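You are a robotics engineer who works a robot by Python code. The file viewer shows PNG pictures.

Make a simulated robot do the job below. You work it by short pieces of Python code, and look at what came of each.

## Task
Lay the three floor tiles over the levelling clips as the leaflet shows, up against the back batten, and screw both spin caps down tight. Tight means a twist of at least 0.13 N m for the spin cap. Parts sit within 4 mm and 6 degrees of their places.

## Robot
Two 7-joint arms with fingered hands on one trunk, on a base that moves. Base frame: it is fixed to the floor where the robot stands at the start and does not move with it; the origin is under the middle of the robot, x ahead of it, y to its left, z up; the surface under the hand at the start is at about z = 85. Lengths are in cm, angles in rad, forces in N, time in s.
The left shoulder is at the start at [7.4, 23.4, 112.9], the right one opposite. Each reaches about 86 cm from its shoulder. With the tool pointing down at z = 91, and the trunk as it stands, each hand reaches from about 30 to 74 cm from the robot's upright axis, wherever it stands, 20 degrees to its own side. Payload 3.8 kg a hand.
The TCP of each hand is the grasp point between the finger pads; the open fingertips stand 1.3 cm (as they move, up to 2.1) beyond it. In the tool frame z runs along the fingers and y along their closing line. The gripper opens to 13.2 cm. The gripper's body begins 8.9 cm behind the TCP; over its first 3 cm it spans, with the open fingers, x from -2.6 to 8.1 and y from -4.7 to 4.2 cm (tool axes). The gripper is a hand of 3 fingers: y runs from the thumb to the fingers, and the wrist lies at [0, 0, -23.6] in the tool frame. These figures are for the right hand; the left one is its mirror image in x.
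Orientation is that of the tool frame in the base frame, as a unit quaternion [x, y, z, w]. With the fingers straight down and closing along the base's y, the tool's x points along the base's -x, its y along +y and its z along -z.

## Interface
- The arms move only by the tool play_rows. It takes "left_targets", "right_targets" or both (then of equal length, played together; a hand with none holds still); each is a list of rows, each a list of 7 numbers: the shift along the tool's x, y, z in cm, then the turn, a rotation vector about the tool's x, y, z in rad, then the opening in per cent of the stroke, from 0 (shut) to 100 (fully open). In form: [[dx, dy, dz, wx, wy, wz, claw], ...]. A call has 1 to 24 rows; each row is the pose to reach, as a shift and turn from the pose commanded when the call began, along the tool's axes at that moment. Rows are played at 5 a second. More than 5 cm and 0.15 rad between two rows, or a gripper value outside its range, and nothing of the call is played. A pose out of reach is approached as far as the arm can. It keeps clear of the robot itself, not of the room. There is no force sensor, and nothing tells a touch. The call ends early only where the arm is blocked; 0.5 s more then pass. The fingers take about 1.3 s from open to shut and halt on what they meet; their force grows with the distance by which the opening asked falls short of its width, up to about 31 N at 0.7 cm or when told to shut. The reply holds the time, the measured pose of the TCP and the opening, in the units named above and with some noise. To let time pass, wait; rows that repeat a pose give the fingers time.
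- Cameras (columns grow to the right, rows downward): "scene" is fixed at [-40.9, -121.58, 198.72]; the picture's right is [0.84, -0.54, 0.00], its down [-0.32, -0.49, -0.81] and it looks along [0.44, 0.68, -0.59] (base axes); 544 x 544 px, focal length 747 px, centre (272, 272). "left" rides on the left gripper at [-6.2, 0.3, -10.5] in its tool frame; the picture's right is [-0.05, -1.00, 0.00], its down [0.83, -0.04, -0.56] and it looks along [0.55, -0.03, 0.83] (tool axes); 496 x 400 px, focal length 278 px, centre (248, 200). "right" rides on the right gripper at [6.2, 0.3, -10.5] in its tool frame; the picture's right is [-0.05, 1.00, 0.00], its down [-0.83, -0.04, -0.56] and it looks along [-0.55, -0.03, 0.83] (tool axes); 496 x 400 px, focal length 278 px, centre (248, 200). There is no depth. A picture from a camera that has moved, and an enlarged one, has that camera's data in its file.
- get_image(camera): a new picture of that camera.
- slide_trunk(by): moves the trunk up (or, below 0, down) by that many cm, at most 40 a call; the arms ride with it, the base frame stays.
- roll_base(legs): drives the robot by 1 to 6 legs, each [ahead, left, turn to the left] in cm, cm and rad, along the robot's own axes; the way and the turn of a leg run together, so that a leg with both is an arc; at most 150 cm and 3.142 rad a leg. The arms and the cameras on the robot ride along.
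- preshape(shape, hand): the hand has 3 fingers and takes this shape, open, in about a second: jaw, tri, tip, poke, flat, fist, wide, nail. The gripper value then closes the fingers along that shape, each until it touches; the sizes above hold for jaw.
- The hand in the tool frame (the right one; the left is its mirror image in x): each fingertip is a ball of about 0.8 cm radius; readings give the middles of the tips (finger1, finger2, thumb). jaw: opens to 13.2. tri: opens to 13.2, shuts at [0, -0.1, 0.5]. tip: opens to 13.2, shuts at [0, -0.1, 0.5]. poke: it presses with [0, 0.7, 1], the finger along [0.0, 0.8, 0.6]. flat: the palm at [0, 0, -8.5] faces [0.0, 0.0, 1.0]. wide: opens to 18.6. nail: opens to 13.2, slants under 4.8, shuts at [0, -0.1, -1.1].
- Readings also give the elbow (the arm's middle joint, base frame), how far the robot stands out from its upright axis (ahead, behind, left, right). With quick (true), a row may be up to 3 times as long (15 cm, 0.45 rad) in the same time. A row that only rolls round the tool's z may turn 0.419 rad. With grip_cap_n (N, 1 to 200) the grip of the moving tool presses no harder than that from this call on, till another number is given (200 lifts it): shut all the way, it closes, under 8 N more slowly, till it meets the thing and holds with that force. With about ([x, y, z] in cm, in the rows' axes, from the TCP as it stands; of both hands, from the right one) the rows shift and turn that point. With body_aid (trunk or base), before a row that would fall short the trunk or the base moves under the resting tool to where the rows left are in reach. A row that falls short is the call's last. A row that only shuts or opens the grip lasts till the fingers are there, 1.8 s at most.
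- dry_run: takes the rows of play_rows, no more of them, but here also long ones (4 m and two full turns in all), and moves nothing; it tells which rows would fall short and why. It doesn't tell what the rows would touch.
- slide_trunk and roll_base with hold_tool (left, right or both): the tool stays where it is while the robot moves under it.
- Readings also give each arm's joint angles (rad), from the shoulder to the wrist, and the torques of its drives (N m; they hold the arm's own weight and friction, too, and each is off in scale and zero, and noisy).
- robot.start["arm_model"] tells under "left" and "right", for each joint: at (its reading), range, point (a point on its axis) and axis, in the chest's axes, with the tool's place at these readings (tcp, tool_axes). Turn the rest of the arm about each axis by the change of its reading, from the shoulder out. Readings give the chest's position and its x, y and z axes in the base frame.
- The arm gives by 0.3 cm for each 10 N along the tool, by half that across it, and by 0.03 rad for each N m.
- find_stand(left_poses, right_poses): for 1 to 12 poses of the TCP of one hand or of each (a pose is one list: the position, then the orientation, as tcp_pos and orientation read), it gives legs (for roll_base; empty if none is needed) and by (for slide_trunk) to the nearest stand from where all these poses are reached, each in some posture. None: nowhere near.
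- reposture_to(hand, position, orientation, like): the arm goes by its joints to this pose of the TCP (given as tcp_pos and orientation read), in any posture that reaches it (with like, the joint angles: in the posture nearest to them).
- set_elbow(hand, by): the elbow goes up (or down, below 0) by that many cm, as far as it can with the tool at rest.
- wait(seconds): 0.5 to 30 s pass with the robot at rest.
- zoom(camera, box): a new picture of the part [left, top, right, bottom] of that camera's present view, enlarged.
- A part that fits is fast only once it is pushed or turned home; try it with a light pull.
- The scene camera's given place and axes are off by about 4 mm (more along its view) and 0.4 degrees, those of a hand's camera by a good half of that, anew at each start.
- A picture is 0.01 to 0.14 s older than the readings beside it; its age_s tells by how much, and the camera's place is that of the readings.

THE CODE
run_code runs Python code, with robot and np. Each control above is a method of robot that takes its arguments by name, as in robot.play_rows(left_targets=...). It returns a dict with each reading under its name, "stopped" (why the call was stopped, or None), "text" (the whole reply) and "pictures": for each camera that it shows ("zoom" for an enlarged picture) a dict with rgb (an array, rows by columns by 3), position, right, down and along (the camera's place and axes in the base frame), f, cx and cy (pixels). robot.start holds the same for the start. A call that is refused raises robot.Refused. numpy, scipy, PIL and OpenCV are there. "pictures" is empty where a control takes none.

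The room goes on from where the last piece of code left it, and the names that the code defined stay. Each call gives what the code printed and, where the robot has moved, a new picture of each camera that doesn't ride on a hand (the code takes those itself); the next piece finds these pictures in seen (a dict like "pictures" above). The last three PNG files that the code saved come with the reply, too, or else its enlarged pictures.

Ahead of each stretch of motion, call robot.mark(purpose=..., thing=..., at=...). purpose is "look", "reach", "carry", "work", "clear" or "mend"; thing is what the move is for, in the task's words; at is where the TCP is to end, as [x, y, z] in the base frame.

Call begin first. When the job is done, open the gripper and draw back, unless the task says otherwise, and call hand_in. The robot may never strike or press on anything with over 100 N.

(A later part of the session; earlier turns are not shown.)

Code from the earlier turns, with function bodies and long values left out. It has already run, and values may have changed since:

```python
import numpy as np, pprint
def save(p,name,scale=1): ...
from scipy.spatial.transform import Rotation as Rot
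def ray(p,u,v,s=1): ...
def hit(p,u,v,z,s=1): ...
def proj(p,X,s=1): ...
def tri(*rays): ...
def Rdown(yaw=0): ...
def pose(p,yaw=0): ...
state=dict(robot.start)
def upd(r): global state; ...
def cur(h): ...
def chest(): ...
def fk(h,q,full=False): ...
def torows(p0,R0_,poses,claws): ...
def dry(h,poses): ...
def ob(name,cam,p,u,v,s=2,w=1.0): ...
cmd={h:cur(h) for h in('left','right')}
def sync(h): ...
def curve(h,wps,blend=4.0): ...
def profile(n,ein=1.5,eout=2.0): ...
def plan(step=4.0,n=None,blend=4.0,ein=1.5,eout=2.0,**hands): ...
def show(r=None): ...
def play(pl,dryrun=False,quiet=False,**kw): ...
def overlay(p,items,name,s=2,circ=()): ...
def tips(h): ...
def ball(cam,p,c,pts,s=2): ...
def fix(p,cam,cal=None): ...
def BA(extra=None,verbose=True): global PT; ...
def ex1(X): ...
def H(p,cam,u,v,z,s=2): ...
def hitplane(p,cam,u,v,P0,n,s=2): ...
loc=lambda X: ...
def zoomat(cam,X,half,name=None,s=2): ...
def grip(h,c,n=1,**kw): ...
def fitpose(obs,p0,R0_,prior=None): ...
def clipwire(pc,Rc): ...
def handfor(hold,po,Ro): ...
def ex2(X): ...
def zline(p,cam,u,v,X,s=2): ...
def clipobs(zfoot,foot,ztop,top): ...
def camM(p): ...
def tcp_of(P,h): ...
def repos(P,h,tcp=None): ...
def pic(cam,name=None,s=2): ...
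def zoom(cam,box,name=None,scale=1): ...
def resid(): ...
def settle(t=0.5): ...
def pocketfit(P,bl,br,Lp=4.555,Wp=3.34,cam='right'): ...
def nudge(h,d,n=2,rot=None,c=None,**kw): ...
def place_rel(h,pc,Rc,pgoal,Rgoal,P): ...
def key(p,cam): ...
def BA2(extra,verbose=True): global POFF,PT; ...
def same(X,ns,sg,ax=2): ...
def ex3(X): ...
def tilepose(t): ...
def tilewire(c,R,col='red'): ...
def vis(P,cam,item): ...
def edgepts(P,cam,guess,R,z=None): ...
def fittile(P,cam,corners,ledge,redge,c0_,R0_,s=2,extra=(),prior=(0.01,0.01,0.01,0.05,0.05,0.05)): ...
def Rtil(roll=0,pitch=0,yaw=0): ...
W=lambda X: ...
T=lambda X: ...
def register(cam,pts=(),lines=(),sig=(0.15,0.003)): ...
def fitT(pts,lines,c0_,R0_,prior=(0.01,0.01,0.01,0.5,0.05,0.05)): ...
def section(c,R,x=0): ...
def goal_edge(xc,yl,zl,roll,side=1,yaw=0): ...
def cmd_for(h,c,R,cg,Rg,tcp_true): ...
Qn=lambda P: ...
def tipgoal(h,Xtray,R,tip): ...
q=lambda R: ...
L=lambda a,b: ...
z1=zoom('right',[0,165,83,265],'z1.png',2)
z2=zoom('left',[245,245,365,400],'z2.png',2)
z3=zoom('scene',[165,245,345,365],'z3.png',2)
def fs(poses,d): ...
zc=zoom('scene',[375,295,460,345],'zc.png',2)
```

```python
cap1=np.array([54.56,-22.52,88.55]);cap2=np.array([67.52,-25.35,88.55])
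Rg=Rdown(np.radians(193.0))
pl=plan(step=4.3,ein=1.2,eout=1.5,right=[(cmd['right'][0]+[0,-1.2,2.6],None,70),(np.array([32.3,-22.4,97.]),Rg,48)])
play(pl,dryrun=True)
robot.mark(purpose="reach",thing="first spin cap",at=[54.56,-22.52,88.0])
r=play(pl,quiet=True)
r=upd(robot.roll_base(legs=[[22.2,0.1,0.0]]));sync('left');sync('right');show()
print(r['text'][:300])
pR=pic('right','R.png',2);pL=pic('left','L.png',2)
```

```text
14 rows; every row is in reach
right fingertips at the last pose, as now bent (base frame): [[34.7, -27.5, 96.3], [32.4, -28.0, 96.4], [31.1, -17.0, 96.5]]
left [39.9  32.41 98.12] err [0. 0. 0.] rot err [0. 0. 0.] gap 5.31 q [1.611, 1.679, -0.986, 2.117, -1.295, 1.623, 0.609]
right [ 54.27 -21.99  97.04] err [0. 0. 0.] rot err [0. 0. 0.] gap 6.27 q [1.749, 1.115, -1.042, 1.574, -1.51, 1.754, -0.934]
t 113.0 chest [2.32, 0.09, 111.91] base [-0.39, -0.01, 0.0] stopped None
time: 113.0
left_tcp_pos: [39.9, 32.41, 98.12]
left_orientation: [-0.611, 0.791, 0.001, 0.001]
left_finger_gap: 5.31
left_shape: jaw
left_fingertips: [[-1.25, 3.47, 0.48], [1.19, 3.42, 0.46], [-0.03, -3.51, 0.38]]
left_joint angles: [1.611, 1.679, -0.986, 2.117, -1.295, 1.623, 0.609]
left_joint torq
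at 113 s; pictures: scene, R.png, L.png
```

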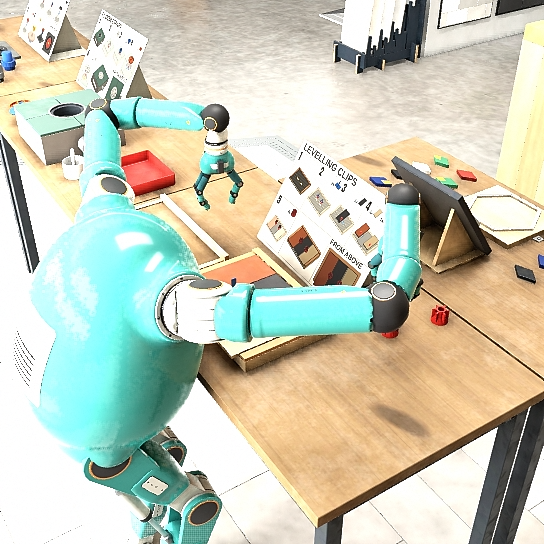

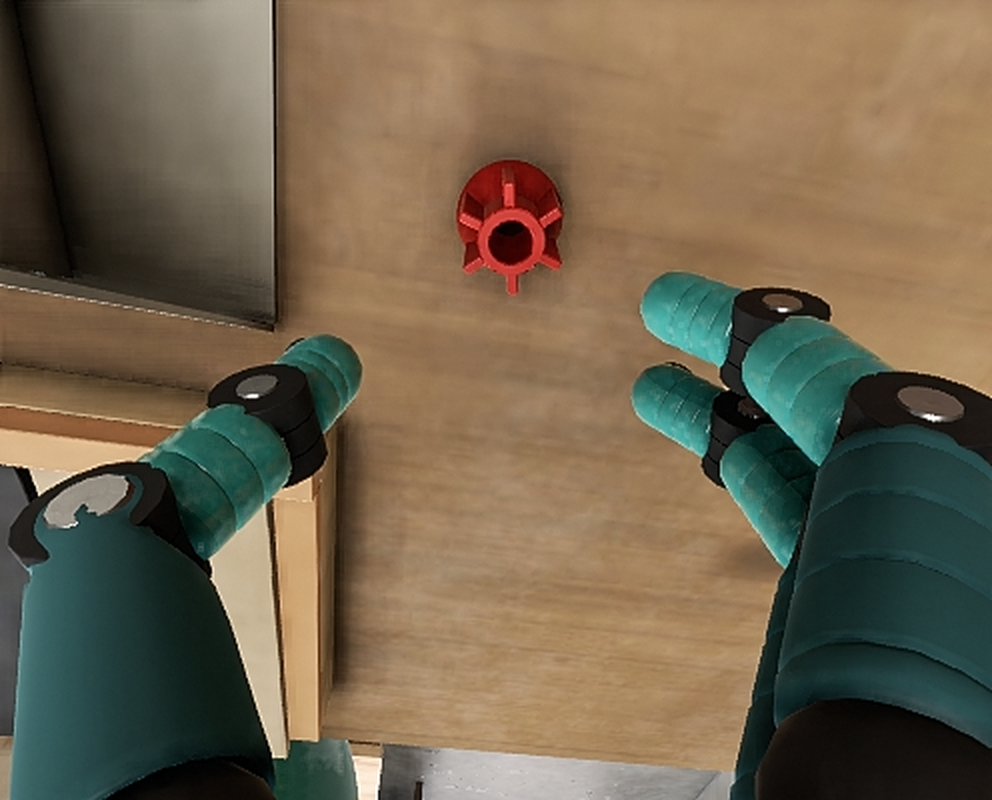

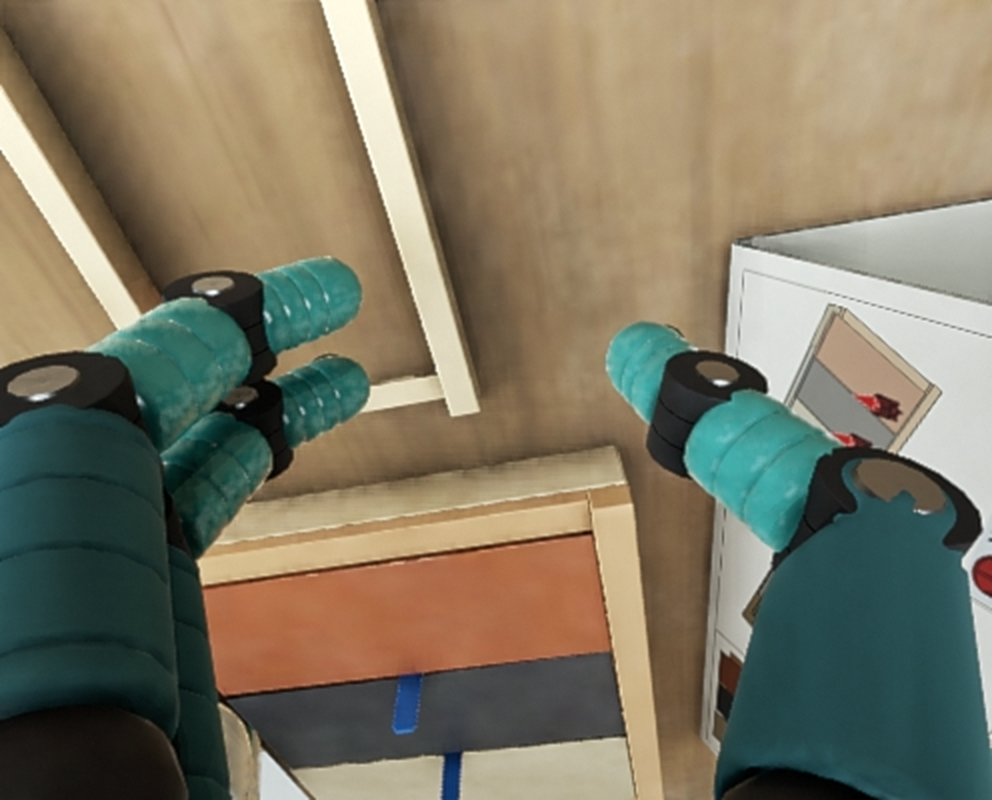

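```python
zc1=zoom('right',[214,78,297,148],'zc1.png',2)
zl=zoom('left',[170,320,269,400],'zl.png',2)
```

```text
at 113 s; pictures: zc1.png, zl.png
```

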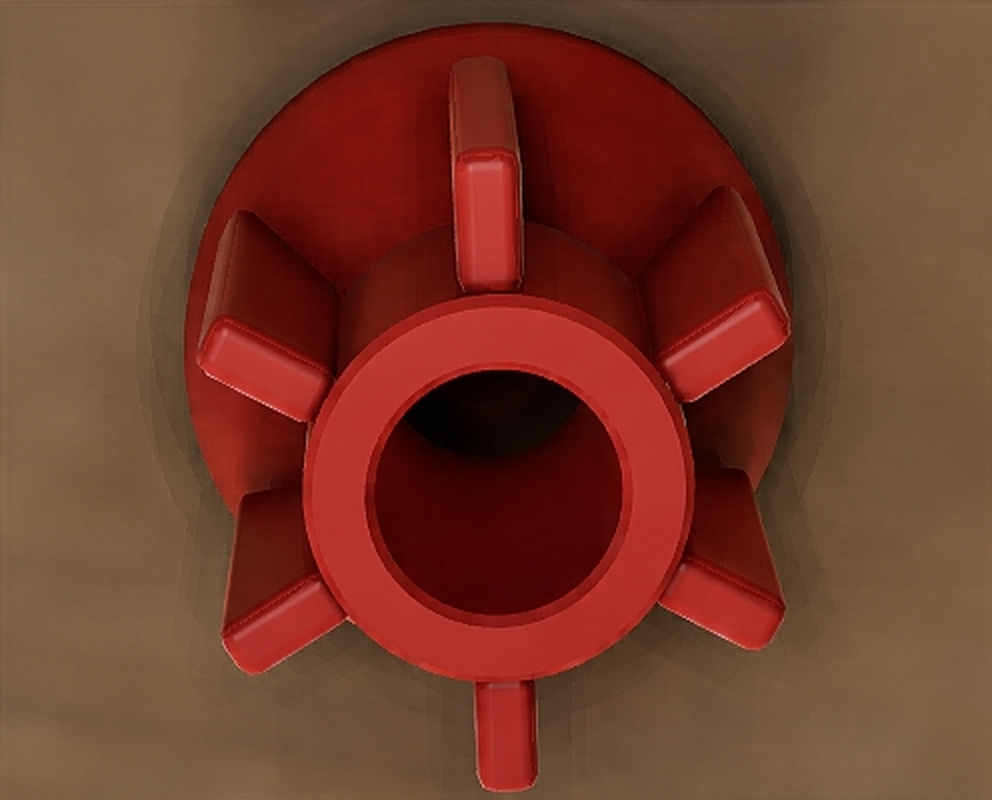

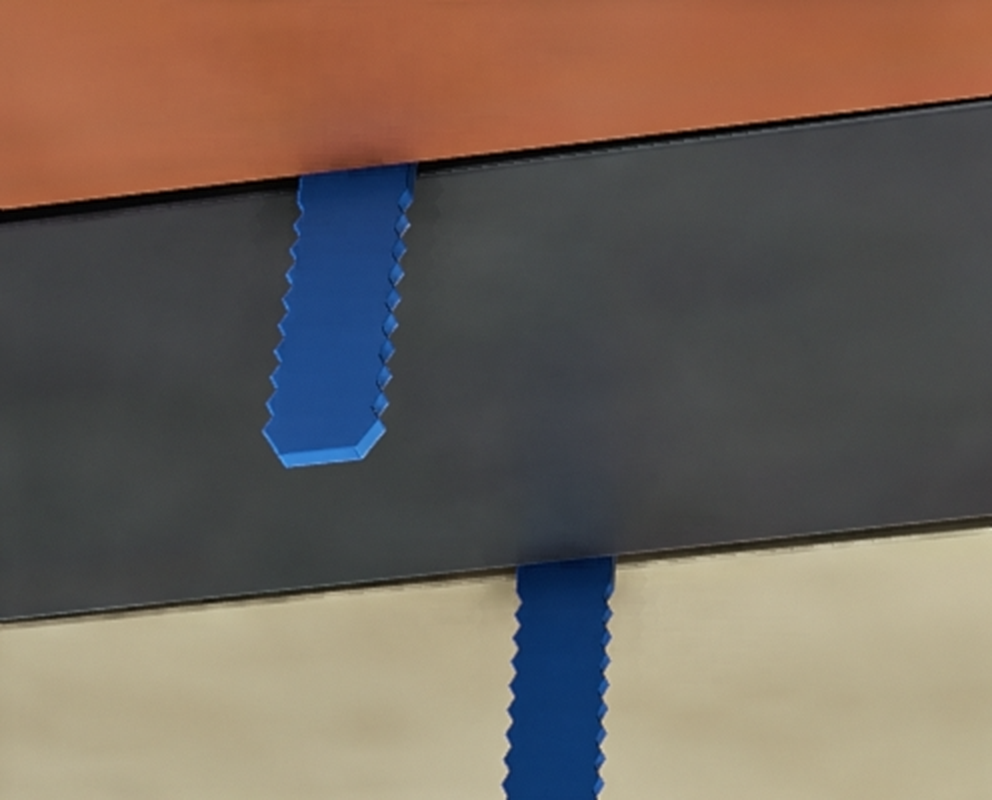

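```python
F1=fix(zc1,'right');Fs=fix(zc,'scene')
ztop=88.55
ring=[(499,295),(694,490),(303,490),(500,682)]
hole=[(499,369),(633,495),(365,495),(500,628)]
base=[(184,330),(795,320),(488,22)]
def circ(pts,z):
    X=np.array([H(zc1,'right',u,v,z)[:2] for u,v in pts]);A=np.c_[2*X,np.ones(len(X))];s=np.linalg.lstsq(A,(X**2).sum(1),rcond=None)[0];return s[:2],np.sqrt(s[2]+s[:2]@s[:2])
print('ring',circ(ring,ztop),'hole',circ(hole,ztop),'base',circ(base,85.7),circ(base,85.3))
C=circ(ring,ztop)[0]
for f in [(485,152),(779,310),(775,630),(508,792),(235,655),(208,340)]:
    X=H(zc1,'right',*f,88.38)[:2]-C;print(round(np.hypot(*X),2),round(np.degrees(np.arctan2(X[1],X[0]))%60,1))
print('fin t',np.linalg.norm(H(zc1,'right',454,220,88.38)-H(zc1,'right',522,217,88.38)))
print(cur('right')[0],np.degrees((cur('right')[1]*Rdown(0).inv()).as_rotvec()))
# stems from left cam
for u,v in [(324,458),(358,168),(565,561)]:
    print(T(H(zl,'left',u,v,92.73)),T(H(zl,'left',u,v,89.3)))
```

```text
ring (array([ 54.532, -22.399]), np.float64(1.1933790909415627)) hole (array([ 54.494, -22.409]), np.float64(0.8102304579446987)) base (array([ 54.628, -22.385]), np.float64(2.0875588437396337)) (array([ 54.522, -22.414]), np.float64(2.1254478961188337))
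1.96 13.2
1.97 12.7
1.99 12.8
2.01 13.0
1.97 13.3
1.96 13.4
fin t 0.39981496643003206
[ 54.27 -21.99  97.04] [   0.168    0.    -167.029]
[0.098 5.252 4.23 ] [-2.528 -1.57   0.8  ]
[ 2.206 10.859  4.23 ] [0.038 5.254 0.8  ]
[2.173 2.325 4.23 ] [-0.003 -5.133  0.8  ]
at 113 s; pictures: none, as the robot has not moved
```

```python
cap1=np.array([54.52,-22.40,88.55])
Rg=Rdown(np.radians(193.0))
pg=np.r_[cap1[:2],88.1]+Rg.apply([0,0.27,0])
robot.mark(purpose="reach",thing="first spin cap",at=[float(x) for x in pg])
r=play(plan(step=3.2,ein=1.2,eout=2.0,right=[(pg+[0,0,4.0],Rg,46),(pg,Rg,46)]))
p,R=cur('right');e=R.inv().apply(pg-p);print('err in tool',e)
pR0=pic('right','R0.png',2)
if np.abs(e).max()<0.35:
    r=grip('right',0,grip_cap_n=20)
    pR=pic('right','R.png',2)
```

```text
left [39.96 32.25 98.05] err [ 0.06 -0.16 -0.07] rot err [0. 0. 0.] gap 5.31 q [1.611, 1.679, -0.986, 2.117, -1.295, 1.623, 0.609]
right [ 54.58 -22.69  87.93] err [-0.001 -0.027 -0.17 ] rot err [ 0.002  0.    -0.001] gap 6.11 q [1.595, 1.096, -1.089, 1.593, -1.614, 1.597, -0.949]
t 114.4 chest [2.37, 0.03, 111.92] base [-0.36, -0.01, 0.0] stopped None
err in tool [ 0.007 -0.026 -0.17 ]
left [39.96 32.24 98.03] err [ 0.06 -0.17 -0.09] rot err [0. 0. 0.] gap 5.31 q [1.611, 1.679, -0.986, 2.117, -1.295, 1.623, 0.609]
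right [ 54.59 -22.71  87.97] err [ 0.009 -0.047 -0.13 ] rot err [ 0.    -0.002 -0.001] gap 2.68 q [1.595, 1.096, -1.089, 1.593, -1.616, 1.597, -0.949]
t 116.2 chest [2.38, 0.03, 111.92] base [-0.36, -0.01, 0.0] stopped None
[[1.14, 2.08, 0.42], [-1.15, 2.07, 0.55], [0.0, -1.91, 0.31]]
at 116 s; pictures: scene, R0.png, R.png
```

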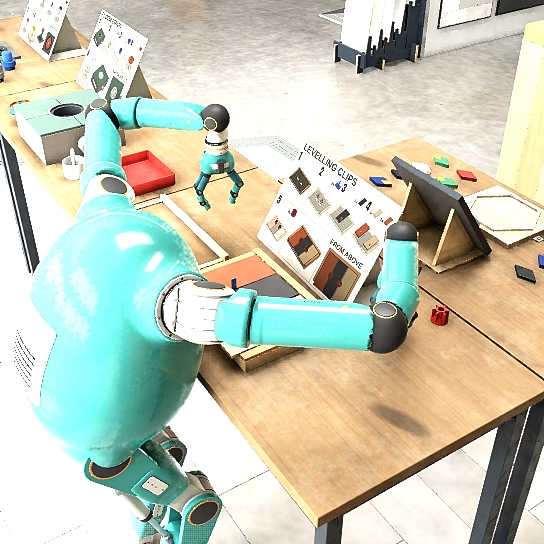

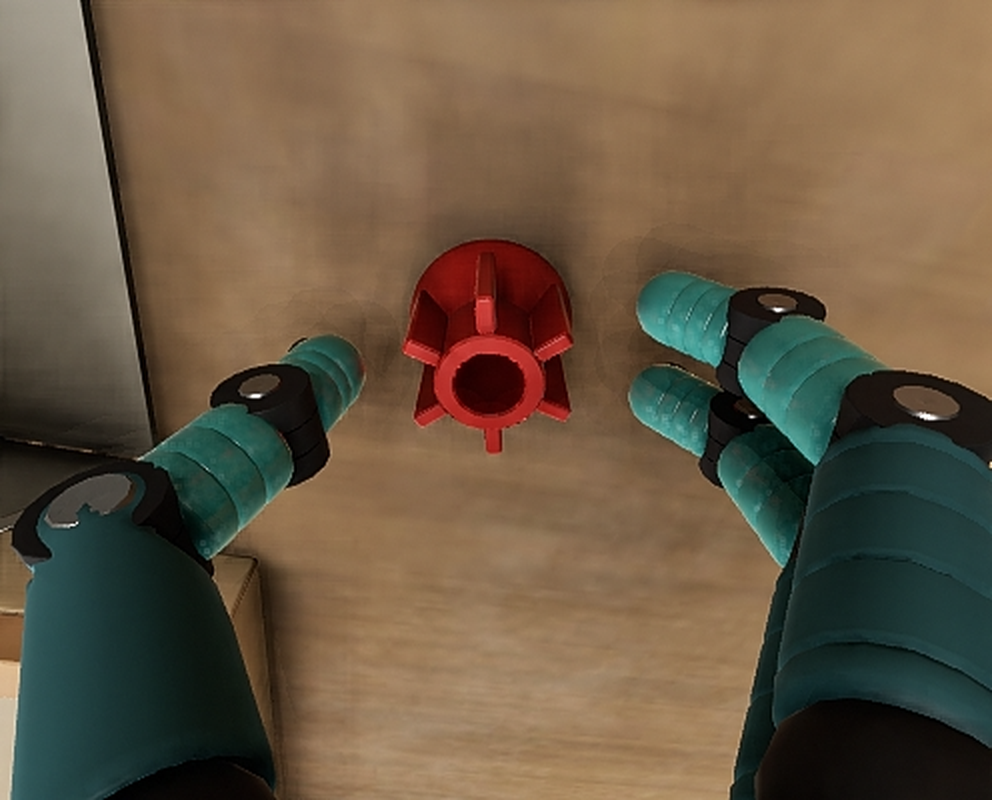

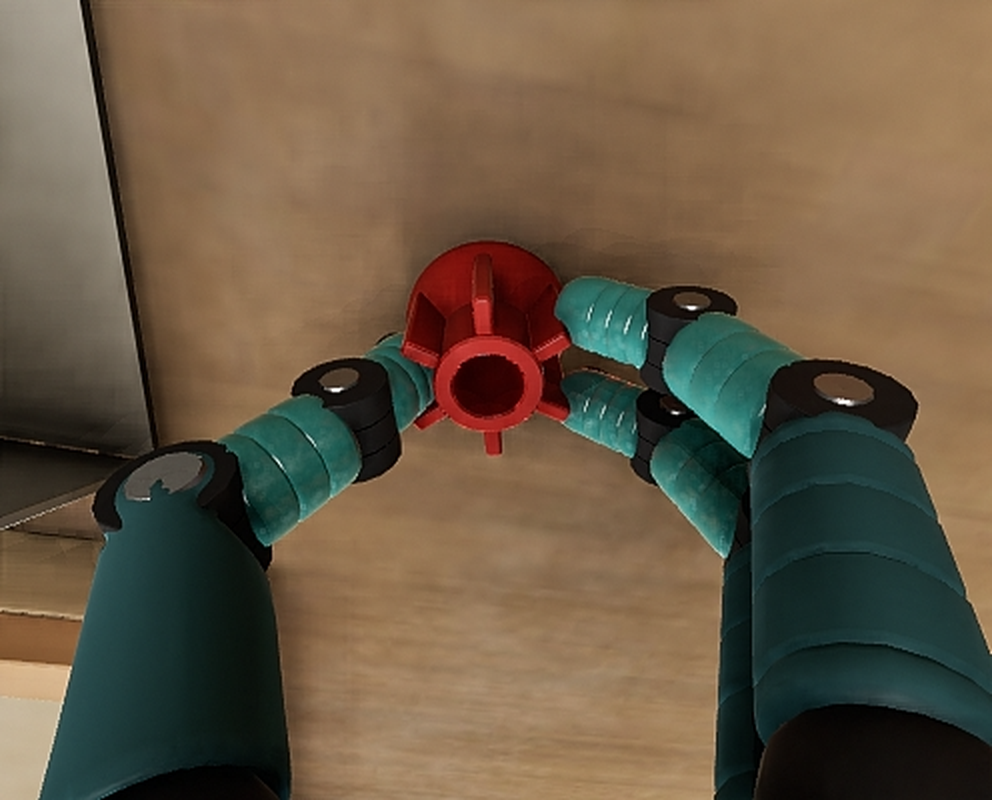

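```python
BOX=[196,112,296,234]
zA=zoom('right',BOX,'zA.png',2)
def toolcam(P):
    F=fix(P,'right');R=P['R'];q=dict(F)
    q['position']=R.inv().apply(F['position']-P['tcp'])
    for k in('right','down','along'): q[k]=R.inv().apply(F[k])
    return q
def circle(c,r,ax=(0,0,1),a0=0,a1=2*np.pi,n=72):
    ax=np.array(ax,float);ax/=np.linalg.norm(ax);e1=np.cross([0,1,0],ax);e1/=np.linalg.norm(e1);e2=np.cross(ax,e1);t=np.linspace(a0,a1,n)[:,None]
    return np.array(c)+r*(np.cos(t)*e1+np.sin(t)*e2)
def capmodel(x):
    # x: top centre (3), rotvec (3) in tool frame; cap's down = +z
    R=Rot.from_rotvec(x[3:6]);it=[]
    f=lambda P:np.array(x[:3])+R.apply(P)
    it.append((f(circle([0,0,0.05],1.19)),'yellow'));it.append((f(circle([0,0,0],0.81)),'cyan'));it.append((f(circle([0,0,3.2],2.11,a0=-1.5,a1=1.5)),'lime'))
    for k in range(6):
        a=np.radians(60*k);u=np.array([np.cos(a),np.sin(a),0]);v=np.array([-np.sin(a),np.cos(a),0]);z=np.array([0,0,0.22])
        it.append((f(np.array([1.2*u+.2*v+z,1.98*u+.2*v+z,1.98*u-.2*v+z,1.2*u-.2*v+z])),'white'))
    return it
TA=toolcam(zA)
x0=np.array([0,-0.3,-0.58,0,0,0.])
overlay(TA,capmodel(x0),'o.png',2)
print(zA['rgb'].shape)
for yaw in (340,350,360):
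    print(yaw);dry('right',[(np.array([54,-22,97.]),Rdown(np.radians(200))),(np.array([40,-17,99.]),Rdown(np.radians(260))),(np.array([29.5,6.6,97.]),Rdown(np.radians(yaw))),(np.array([29.5,6.6,92.]),Rdown(np.radians(yaw)))])
```

```text
(400, 496, 3)
340
every row is in reach
right fingertips at the last pose, as now bent (base frame): [[29.1, 8.9, 91.6], [31.3, 8.1, 91.6], [28.8, 4.7, 91.8]]
350
every row is in reach
right fingertips at the last pose, as now bent (base frame): [[28.7, 8.8, 91.6], [31.0, 8.4, 91.6], [29.1, 4.6, 91.8]]
360
every row is in reach
right fingertips at the last pose, as now bent (base frame): [[28.3, 8.6, 91.6], [30.7, 8.6, 91.6], [29.5, 4.5, 91.8]]
at 116 s; pictures: scene, zA.png, o.png
```

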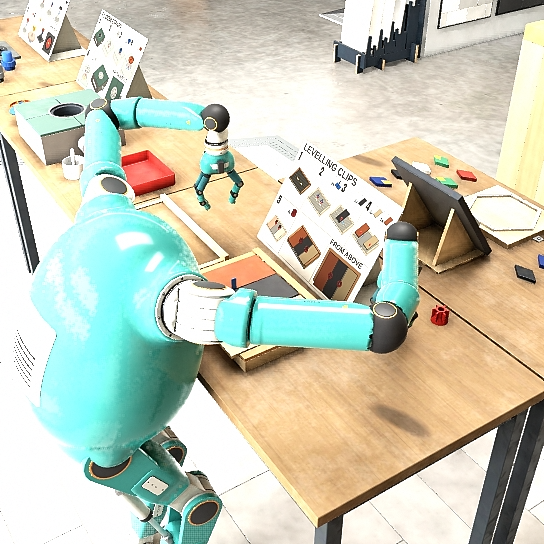

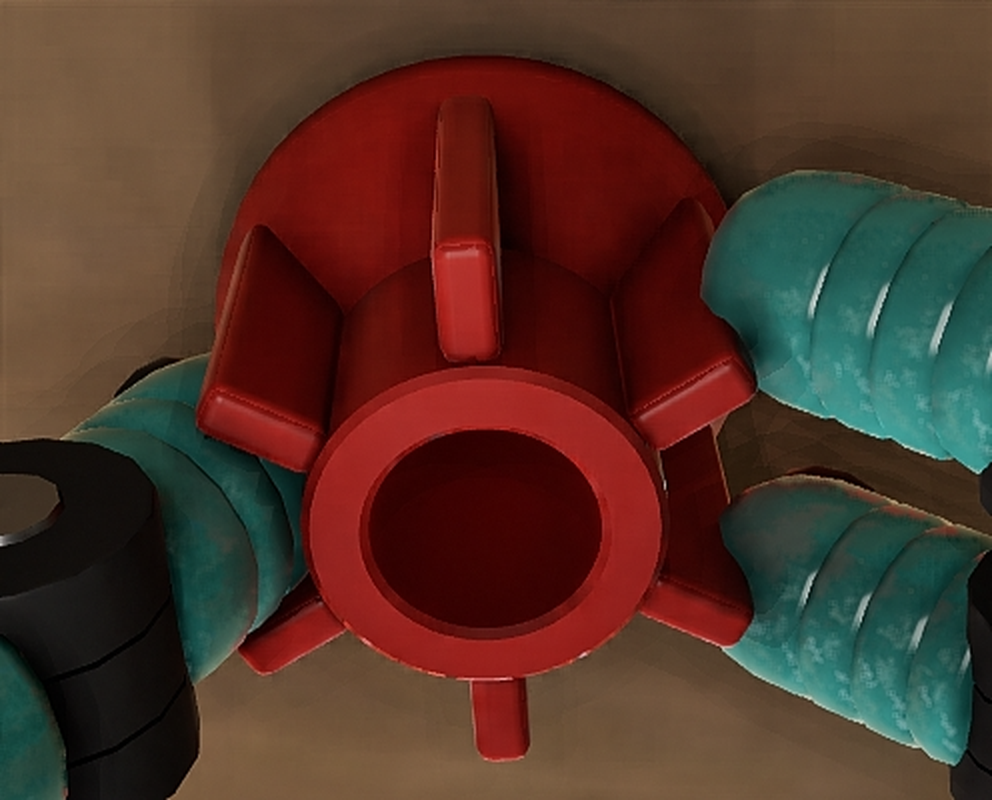

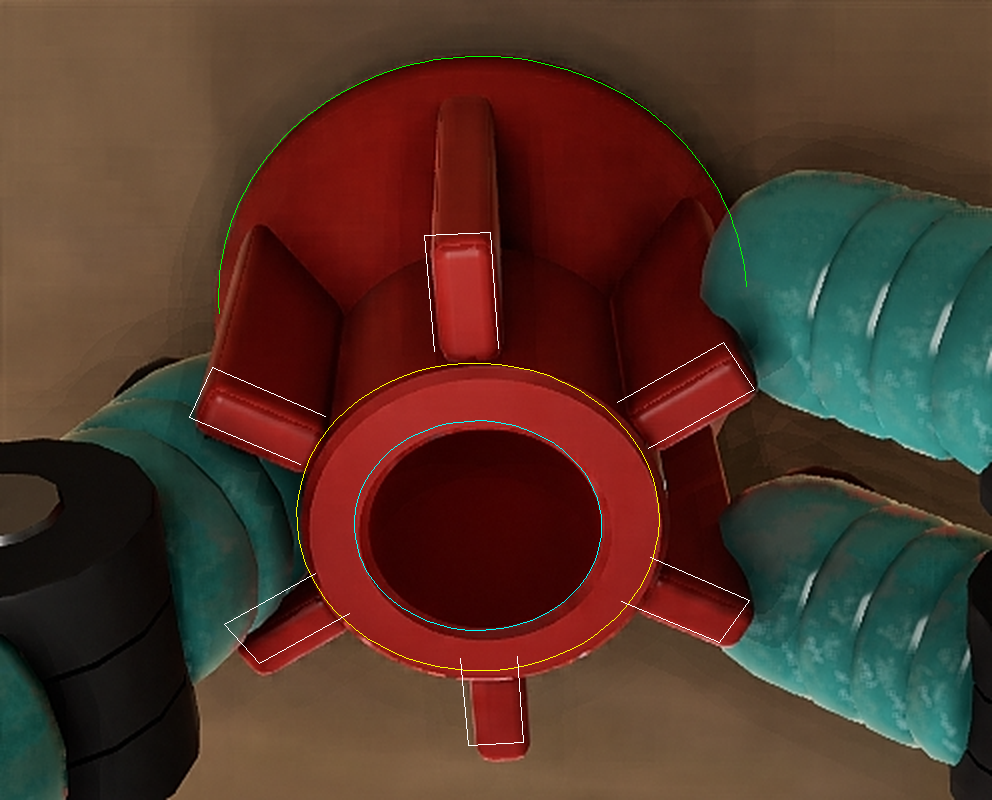

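```python
capT=np.array([-0.04,-0.25,-0.58])
stemL=W([0.07,5.16,4.23]);stemR=W([0.06,-5.16,4.23])
Rs=Rdown(np.radians(352))
ph=stemL+[0,0,1.1+3.35]-Rs.apply(capT)
pl=plan(step=4.4,ein=1.5,eout=2.5,blend=5,right=[(cmd['right'][0]+[-0.5,0,7],Rdown(np.radians(207)),0),(np.array([41,-18,99.]),Rdown(np.radians(258)),0),(ph+[0.8,-2.0,2.0],Rdown(np.radians(346)),0),(ph,Rs,0)])
play(pl,dryrun=True)
robot.mark(purpose="carry",thing="first spin cap, to the left clip's stem",at=[float(x) for x in ph])
r=play(pl)
print(state["right joints allow a turn about the tool's z of"],state['right_joint torques'],state['right_fingertips'])
pR=pic('right','R.png',2);pL=pic('left','L.png',2)
```

```text
21 rows; every row is in reach
right fingertips at the last pose, as now bent (base frame): [[28.6, 9.0, 96.1], [30.9, 8.6, 96.1], [29.2, 4.7, 96.3]]
left [39.96 32.25 98.03] err [ 0.06 -0.16 -0.09] rot err [0. 0. 0.] gap 5.31 q [1.613, 1.679, -0.984, 2.117, -1.293, 1.623, 0.609]
right [29.43  6.79 96.63] err [-0.024 -0.023  0.03 ] rot err [ 0.002 -0.002  0.004] gap 2.59 q [2.009, 0.464, -1.127, 2.019, -1.415, 1.688, -2.569]
t 120.8 chest [2.38, 0.04, 111.91] base [-0.36, -0.01, 0.0] stopped None
[6.109, -0.349] [12.84, 4.21, 5.93, -1.01, -0.23, -0.26, 0.19] [[1.14, 2.08, 0.42], [-1.15, 2.07, 0.55], [0.0, -1.91, 0.31]]
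at 121 s; pictures: scene, R.png, L.png
```

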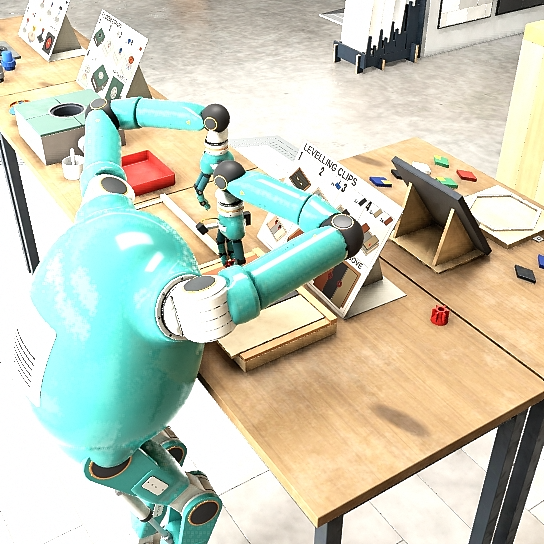

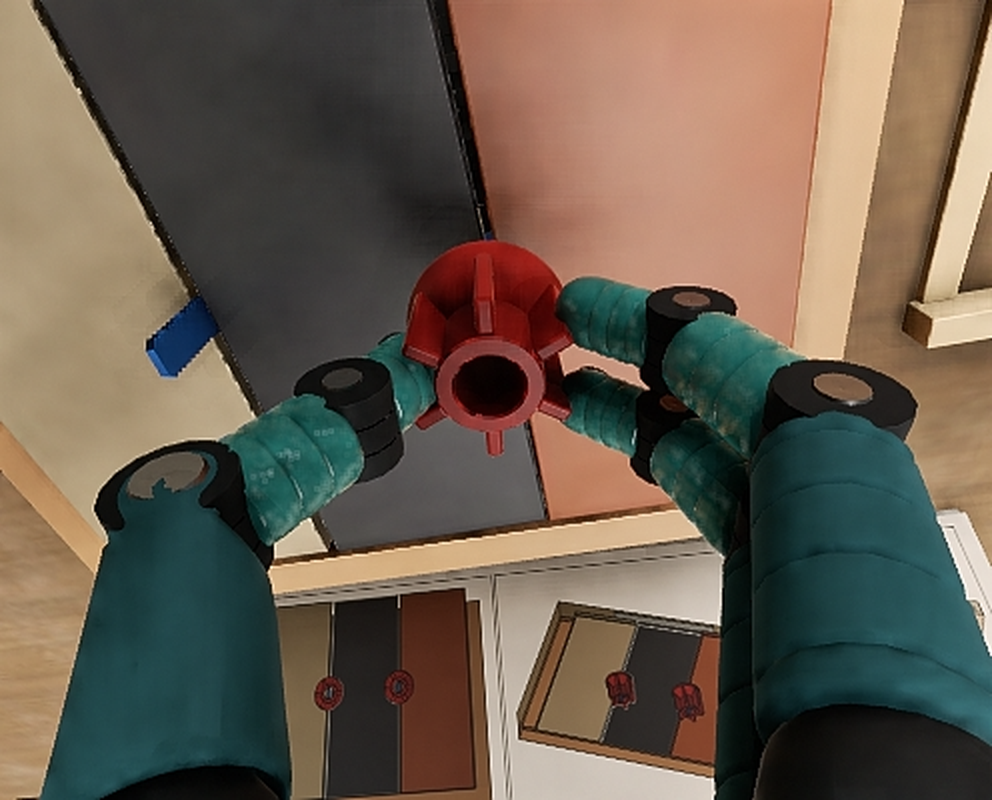

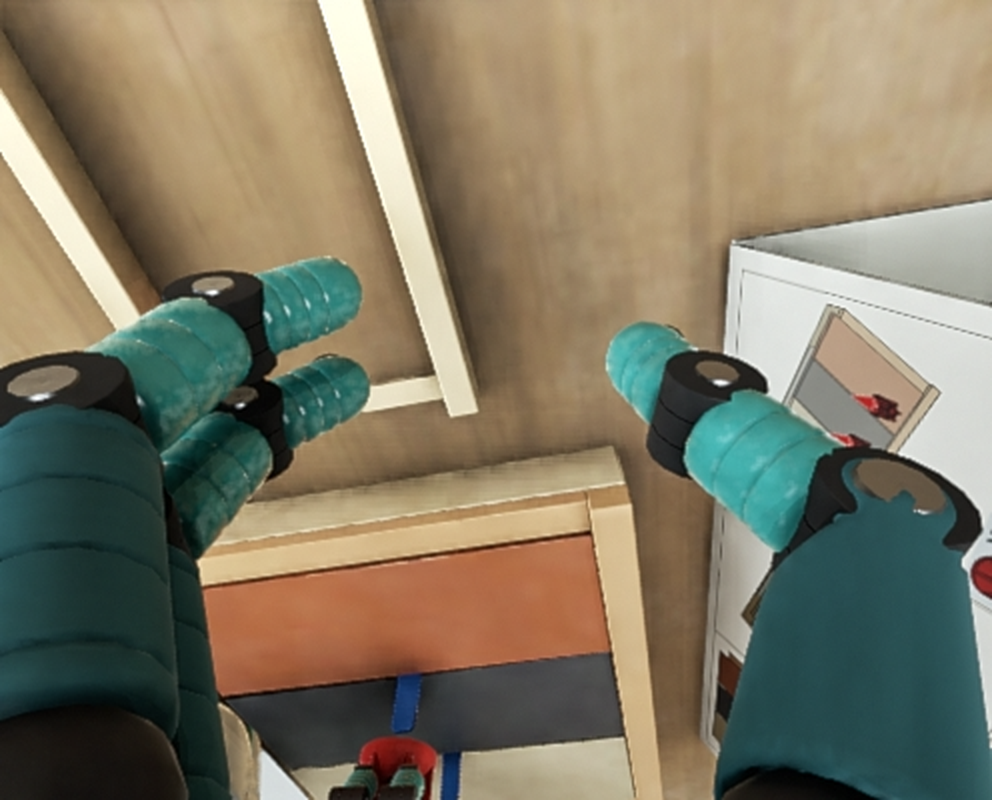

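```python
zB=zoom('right',[196,108,296,230],'zB.png',2)
zl2=zoom('left',[160,320,259,400],'zl2.png',2)
TB=toolcam(zB)
FB=fix(zB,'right')
items=[([W([-0.63,5.03,0.8]),W([-0.63,5.29,0.8]),W([0.77,5.29,0.8]),W([0.77,5.03,0.8]),W([-0.63,5.03,0.8])],'cyan'),([W([-5,5.0,0.8]),W([10,5.0,0.8])],'yellow'),([W([-5,5.32,0.8]),W([10,5.32,0.8])],'yellow')]
overlay(FB,items,'o.png',2)
```

```text
at 121 s; pictures: zB.png, zl2.png, o.png
```

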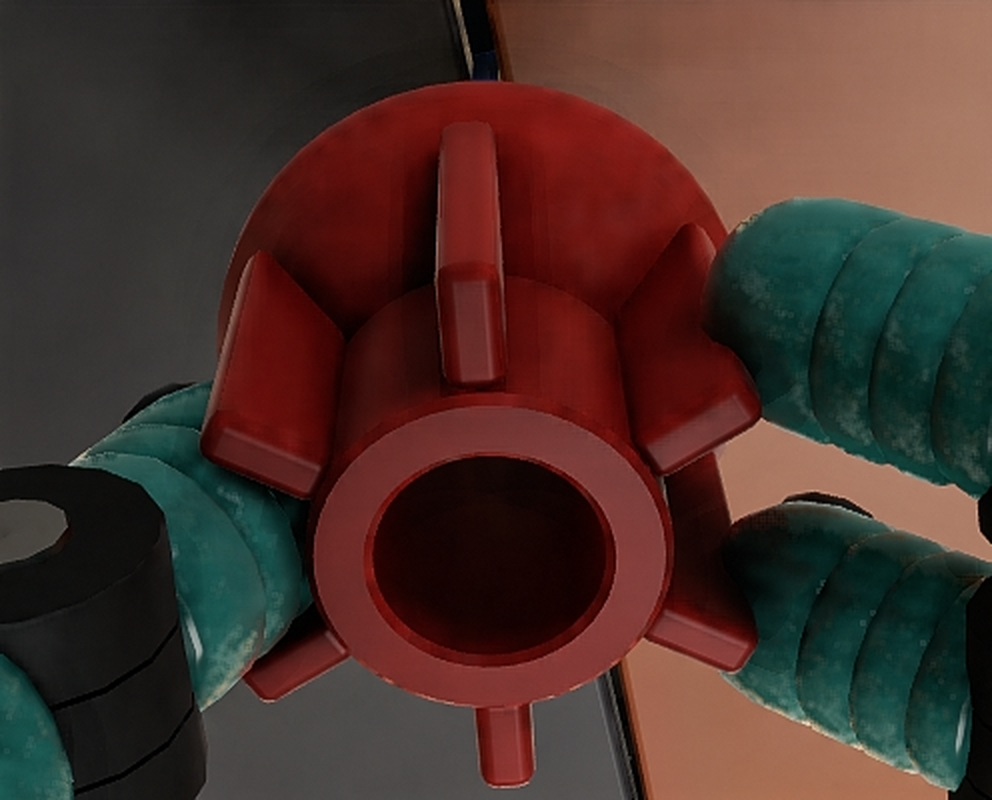

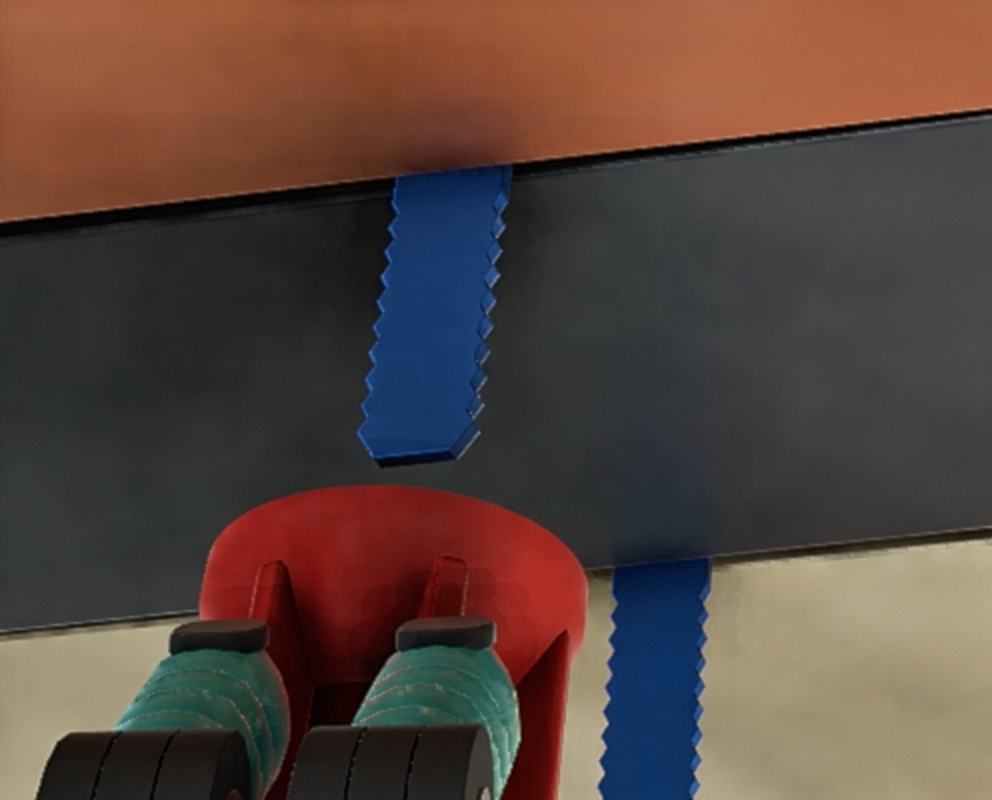

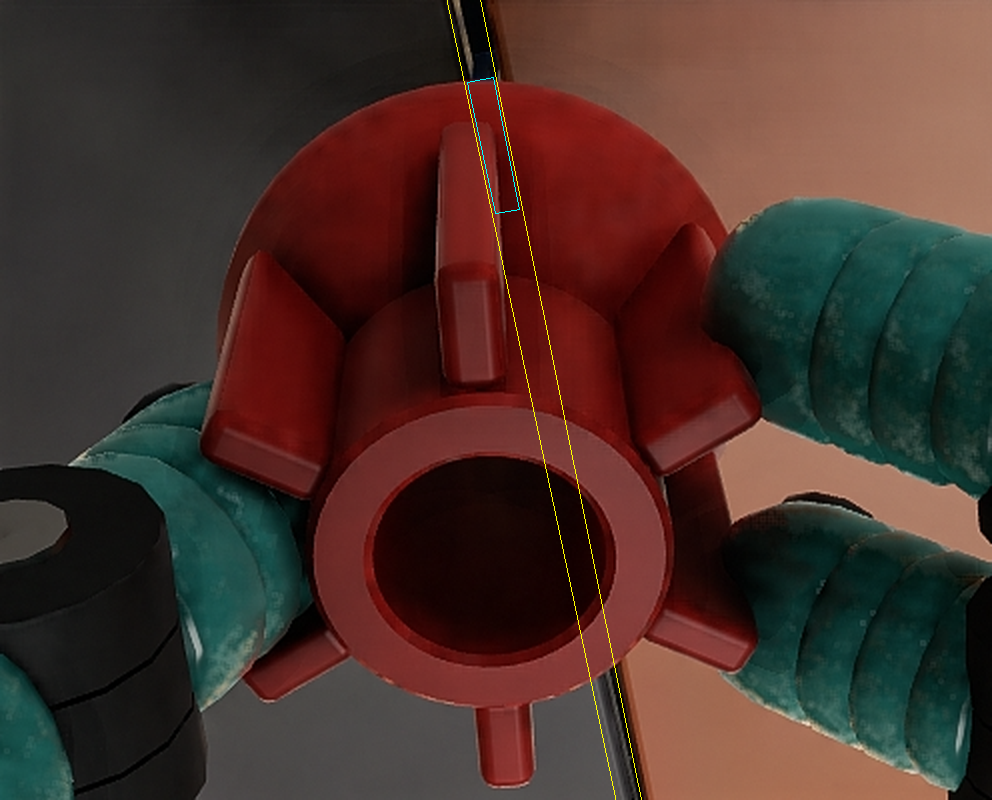

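```python
from scipy.optimize import least_squares
def d2curve(cam,P3,pts,s=2):
    q=proj(cam,P3,s);out=[]
    for p in pts:
        a=q[:-1];b=q[1:];t=np.clip(((p-a)*(b-a)).sum(1)/((b-a)**2).sum(1),0,1);d=a+t[:,None]*(b-a)-p;n=np.linalg.norm(d,axis=1);i=n.argmin()
        e=(b-a)[i];out.append(n[i]*np.sign(e[0]*d[i][1]-e[1]*d[i][0]))
    return np.array(out)
def fitcap(TC,ring,hole,base,fins,x0,zfix=None):
    def res(x):
        R=Rot.from_rotvec(x[3:6]);f=lambda P:x[:3]+R.apply(P);o=[]
        if ring: o+=list(d2curve(TC,f(circle([0,0,0.06],1.19,n=200)),np.array(ring,float)))
        if hole: o+=list(d2curve(TC,f(circle([0,0,0],0.81,n=200)),np.array(hole,float)))
        if base: o+=list(d2curve(TC,f(circle([0,0,3.2],2.11,n=200)),np.array(base,float)))
        for k,uv in fins.items():
            a=np.radians(60*k);o+=list((proj(TC,f(np.array([[1.96*np.cos(a),1.96*np.sin(a),0.22]])),2)[0]-uv)*0.4)
        if zfix is not None:o.append((x[2]-zfix)*100)
        return o
    s=least_squares(res,x0);return s.x,np.abs(s.fun).max()
xA,e=fitcap(TA,[(302,520),(667,515),(490,682),(480,366)],[(359,530),(611,528),(488,641)],[(480,56),(215,305),(290,131),(660,122)],{0:(465,244),1:(742,375),2:(738,630),3:(502,758),4:(252,662),5:(207,410)},x0);print('on table',xA,e)
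xB,e=fitcap(TB,[(308,545),(672,540),(495,708),(485,393)],[(365,556),(615,554),(492,667)],[(485,82),(220,330),(290,160),(660,144)],{0:(470,272),1:(747,401),2:(742,656),3:(507,785),4:(257,690),5:(211,437)},x0);print('hover',xB,e)
FL=fix(zl2,'left')
topL=H(zl2,'left',417,458,92.73);footL=H(zl2,'left',453,172,89.3);print('stem by left cam',T(topL),T(footL))
def rb(x): return d2curve(FL,circle([x[0],x[1],x[2]],2.11,n=200),np.array([(200,605),(587,600),(380,486),(250,515),(520,521)],float))
Rr=zB['R'];cb=zB['tcp']+Rr.apply(xB[:3]+Rot.from_rotvec(xB[3:]).apply([0,0,3.2]));print('cap base by right cam',T(cb),'top',T(zB['tcp']+Rr.apply(xB[:3])))
s=least_squares(lambda x:rb([x[0],x[1],cb[2]]),cb[:2]);print('cap base by left cam',T(np.r_[s.x,cb[2]]),s.fun)
print('stem foot by right cam',T(H(zB,'right',483,53,88.5)),'joint',T(H(zB,'right',447,0,89.3)),T(H(zB,'right',497,0,89.3)),T(H(zB,'right',620,800,89.3)),T(H(zB,'right',652,800,89.3)))
```

```text
on table [ 0.054 -0.249 -0.782  0.016 -0.001 -0.007] 3.0877325451102333
hover [ 0.041 -0.216 -0.769  0.016  0.003 -0.009] 3.326573662145885
stem by left cam [0.167 5.267 4.23 ] [0.082 5.15  0.8  ]
cap base by right cam [-0.045  5.137  5.699] top [-0.028  5.18   8.899]
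cap base by left cam [0.18  5.569 5.699] [-4.466 -2.189 -4.804  3.173 -0.246]
stem foot by right cam [-0.657  5.187  0.   ] joint [-1.467  5.001  0.8  ] [-1.373  5.479  0.8  ] [8.827 5.051 0.8  ] [8.907 5.453 0.8  ]
at 121 s; pictures: none, as the robot has not moved
```

```python
def jac(h):
    q=np.array(state[h+'_joint angles']);P,R=fk(h,q);J=np.zeros((6,7))
    for i in range(7):
        d=q.copy();d[i]+=1e-4;P2,R2=fk(h,d);J[:3,i]=(P2-P)/1e-4/100;J[3:,i]=(R2*R.inv()).as_rotvec()/1e-4
    return J
tq=lambda h='right':np.array(state[h+'_joint torques'])
LOG=[]
def rep(tag,t0=None):
    p,R=cur('right');e=p-cmd['right'][0];er=(R*cmd['right'][1].inv()).as_rotvec();t=tq()
    F=np.zeros(3) if t0 is None else -np.linalg.lstsq(jac('right')[:3,:6].T,(t-t0)[:6],rcond=None)[0]
    LOG.append((tag,state['time'],p,e,er,t,state['right_joint angles'][6]))
    print(tag,'T',np.round(T(p),2),'err',np.round(e,2),'rot',np.round(er,3),'tq',t,'F',np.round(F,1),'j7',state['right_joint angles'][6],'gap',state['right_finger_gap'])
    return e,F
t0=tq();rep('start')
robot.mark(purpose="carry",thing="first spin cap, down over the left stem",at=[29.53,6.88,92.4])
play(plan(n=4,ein=1,eout=1.5,right=[(cmd['right'][0]+[0.08,0.07,-0.6],None,0),(cmd['right'][0]+[0.08,0.07,-1.8],None,0)]),quiet=True)
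e,F=rep('in',t0)
pL=zoom('left',[160,320,259,400],'zl2.png',2);zC=zoom('right',[196,108,296,230],'zC.png',2)
```

```text
start T [0.04 5.39 8.13] err [-0.02 -0.02  0.03] rot [ 0.002 -0.002  0.004] tq [12.84  4.21  5.93 -1.01 -0.23 -0.26  0.19] F [0. 0. 0.] j7 -2.569 gap 2.59
in T [0.29 5.3  6.39] err [ 0.15 -0.18  0.09] rot [ 0.004 -0.002  0.002] tq [12.32  3.18  5.83 -1.01 -0.27 -0.13  0.17] F [ 1.  -1.3  1.7] j7 -2.571 gap 2.59
at 122 s; pictures: scene, zl2.png, zC.png
```

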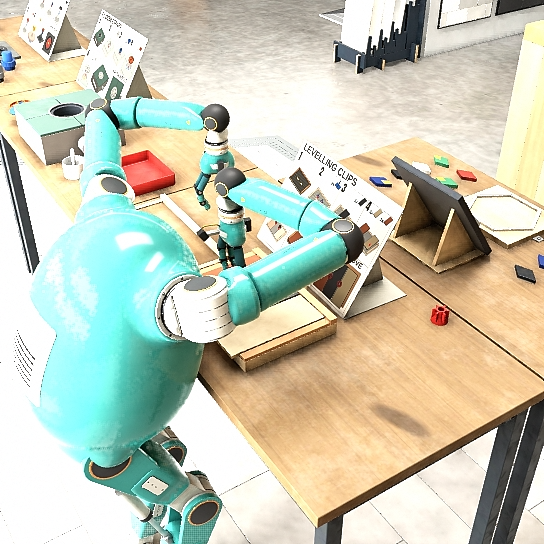

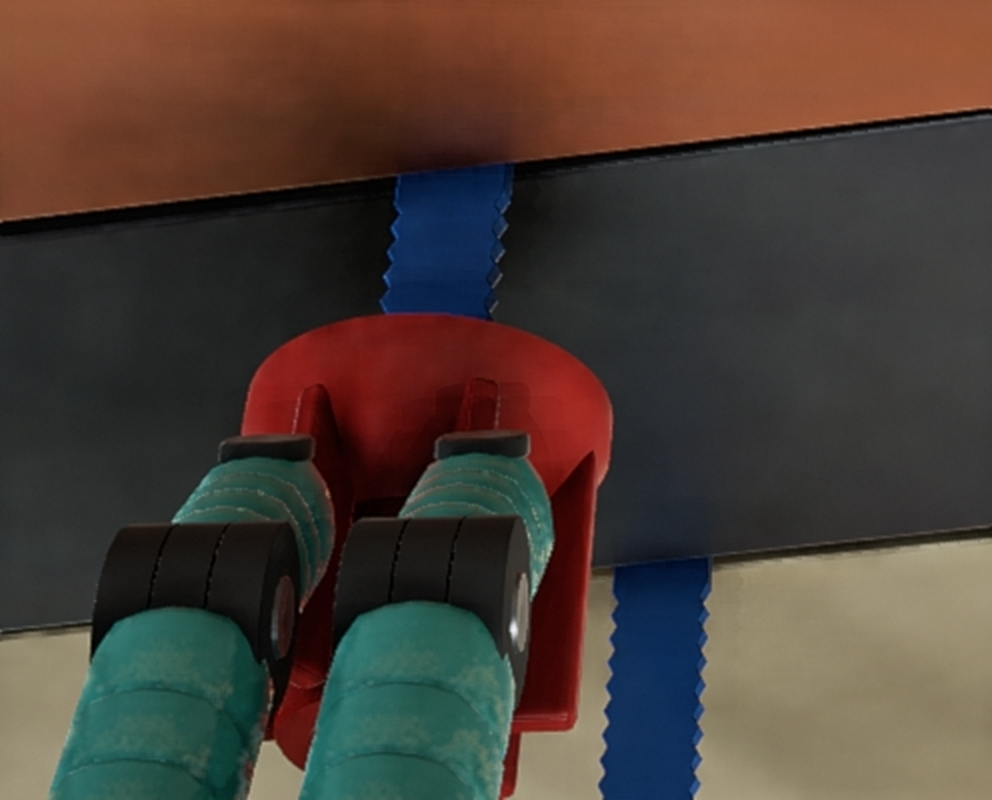

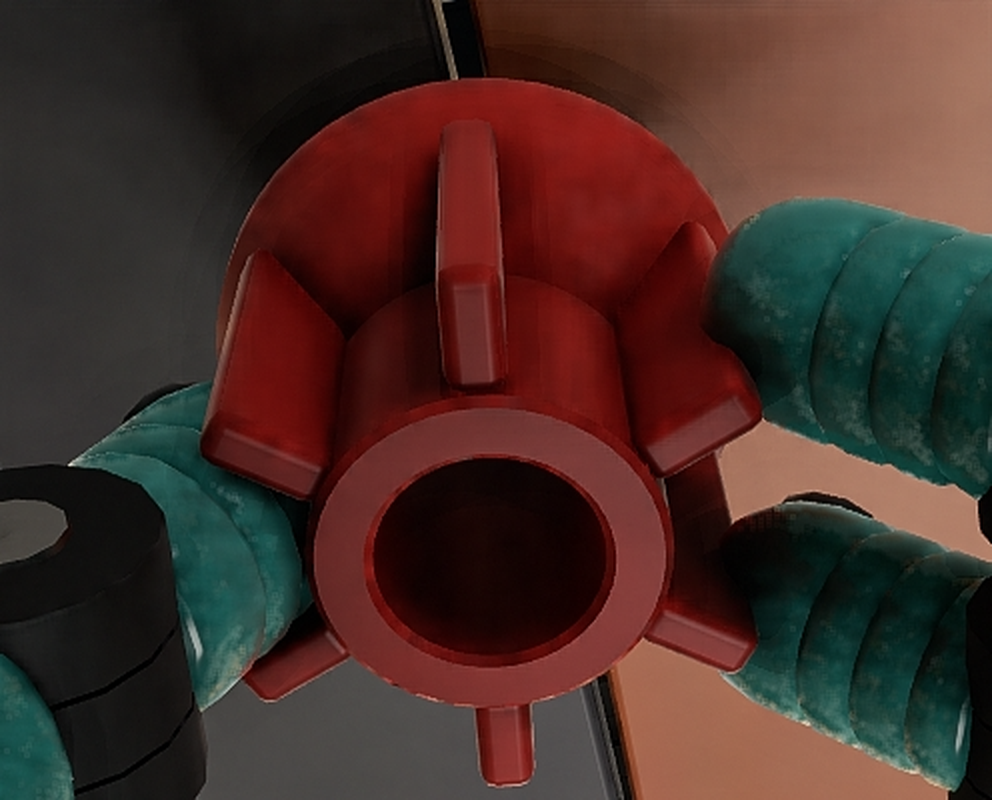

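```python
t1=tq()
for i,d in enumerate([[-0.08,0.04,-0.8],[0,0,-0.6],[0,0,-0.5],[0,0,-0.4],[0,0,-0.35]]):
    nudge('right',d,n=2 if i==0 else 1,c=0,quiet=True)
    e,F=rep('dn%d'%i,t1)
    if e[2]>0.26 or F[2]>4: break
pL=zoom('left',[160,320,259,400],'zl2.png',2);zC=zoom('right',[196,108,296,230],'zC.png',2)
```

```text
dn0 T [0.16 5.35 5.39] err [ 0.1  -0.17 -0.11] rot [ 0.004 -0.002  0.002] tq [12.14  2.96  5.57 -1.38 -0.24 -0.24  0.09] F [-0.4 -0.9  1.3] j7 -2.567 gap 2.59
dn1 T [0.14 5.45 4.92] err [ 0.08 -0.07  0.02] rot [ 0.002 -0.002  0.002] tq [12.54  3.06  6.05 -0.69 -0.21 -0.22  0.16] F [ 0.7  0.2 -1. ] j7 -2.567 gap 2.59
dn2 T [0.02 5.38 4.71] err [-0.04 -0.14  0.31] rot [ 0.006 -0.004  0.002] tq [10.9   3.01  4.25 -0.95 -0.27 -0.34  0.09] F [-0.2 -0.2  5.3] j7 -2.566 gap 2.6
at 124 s; pictures: scene, zl2.png, zC.png
```

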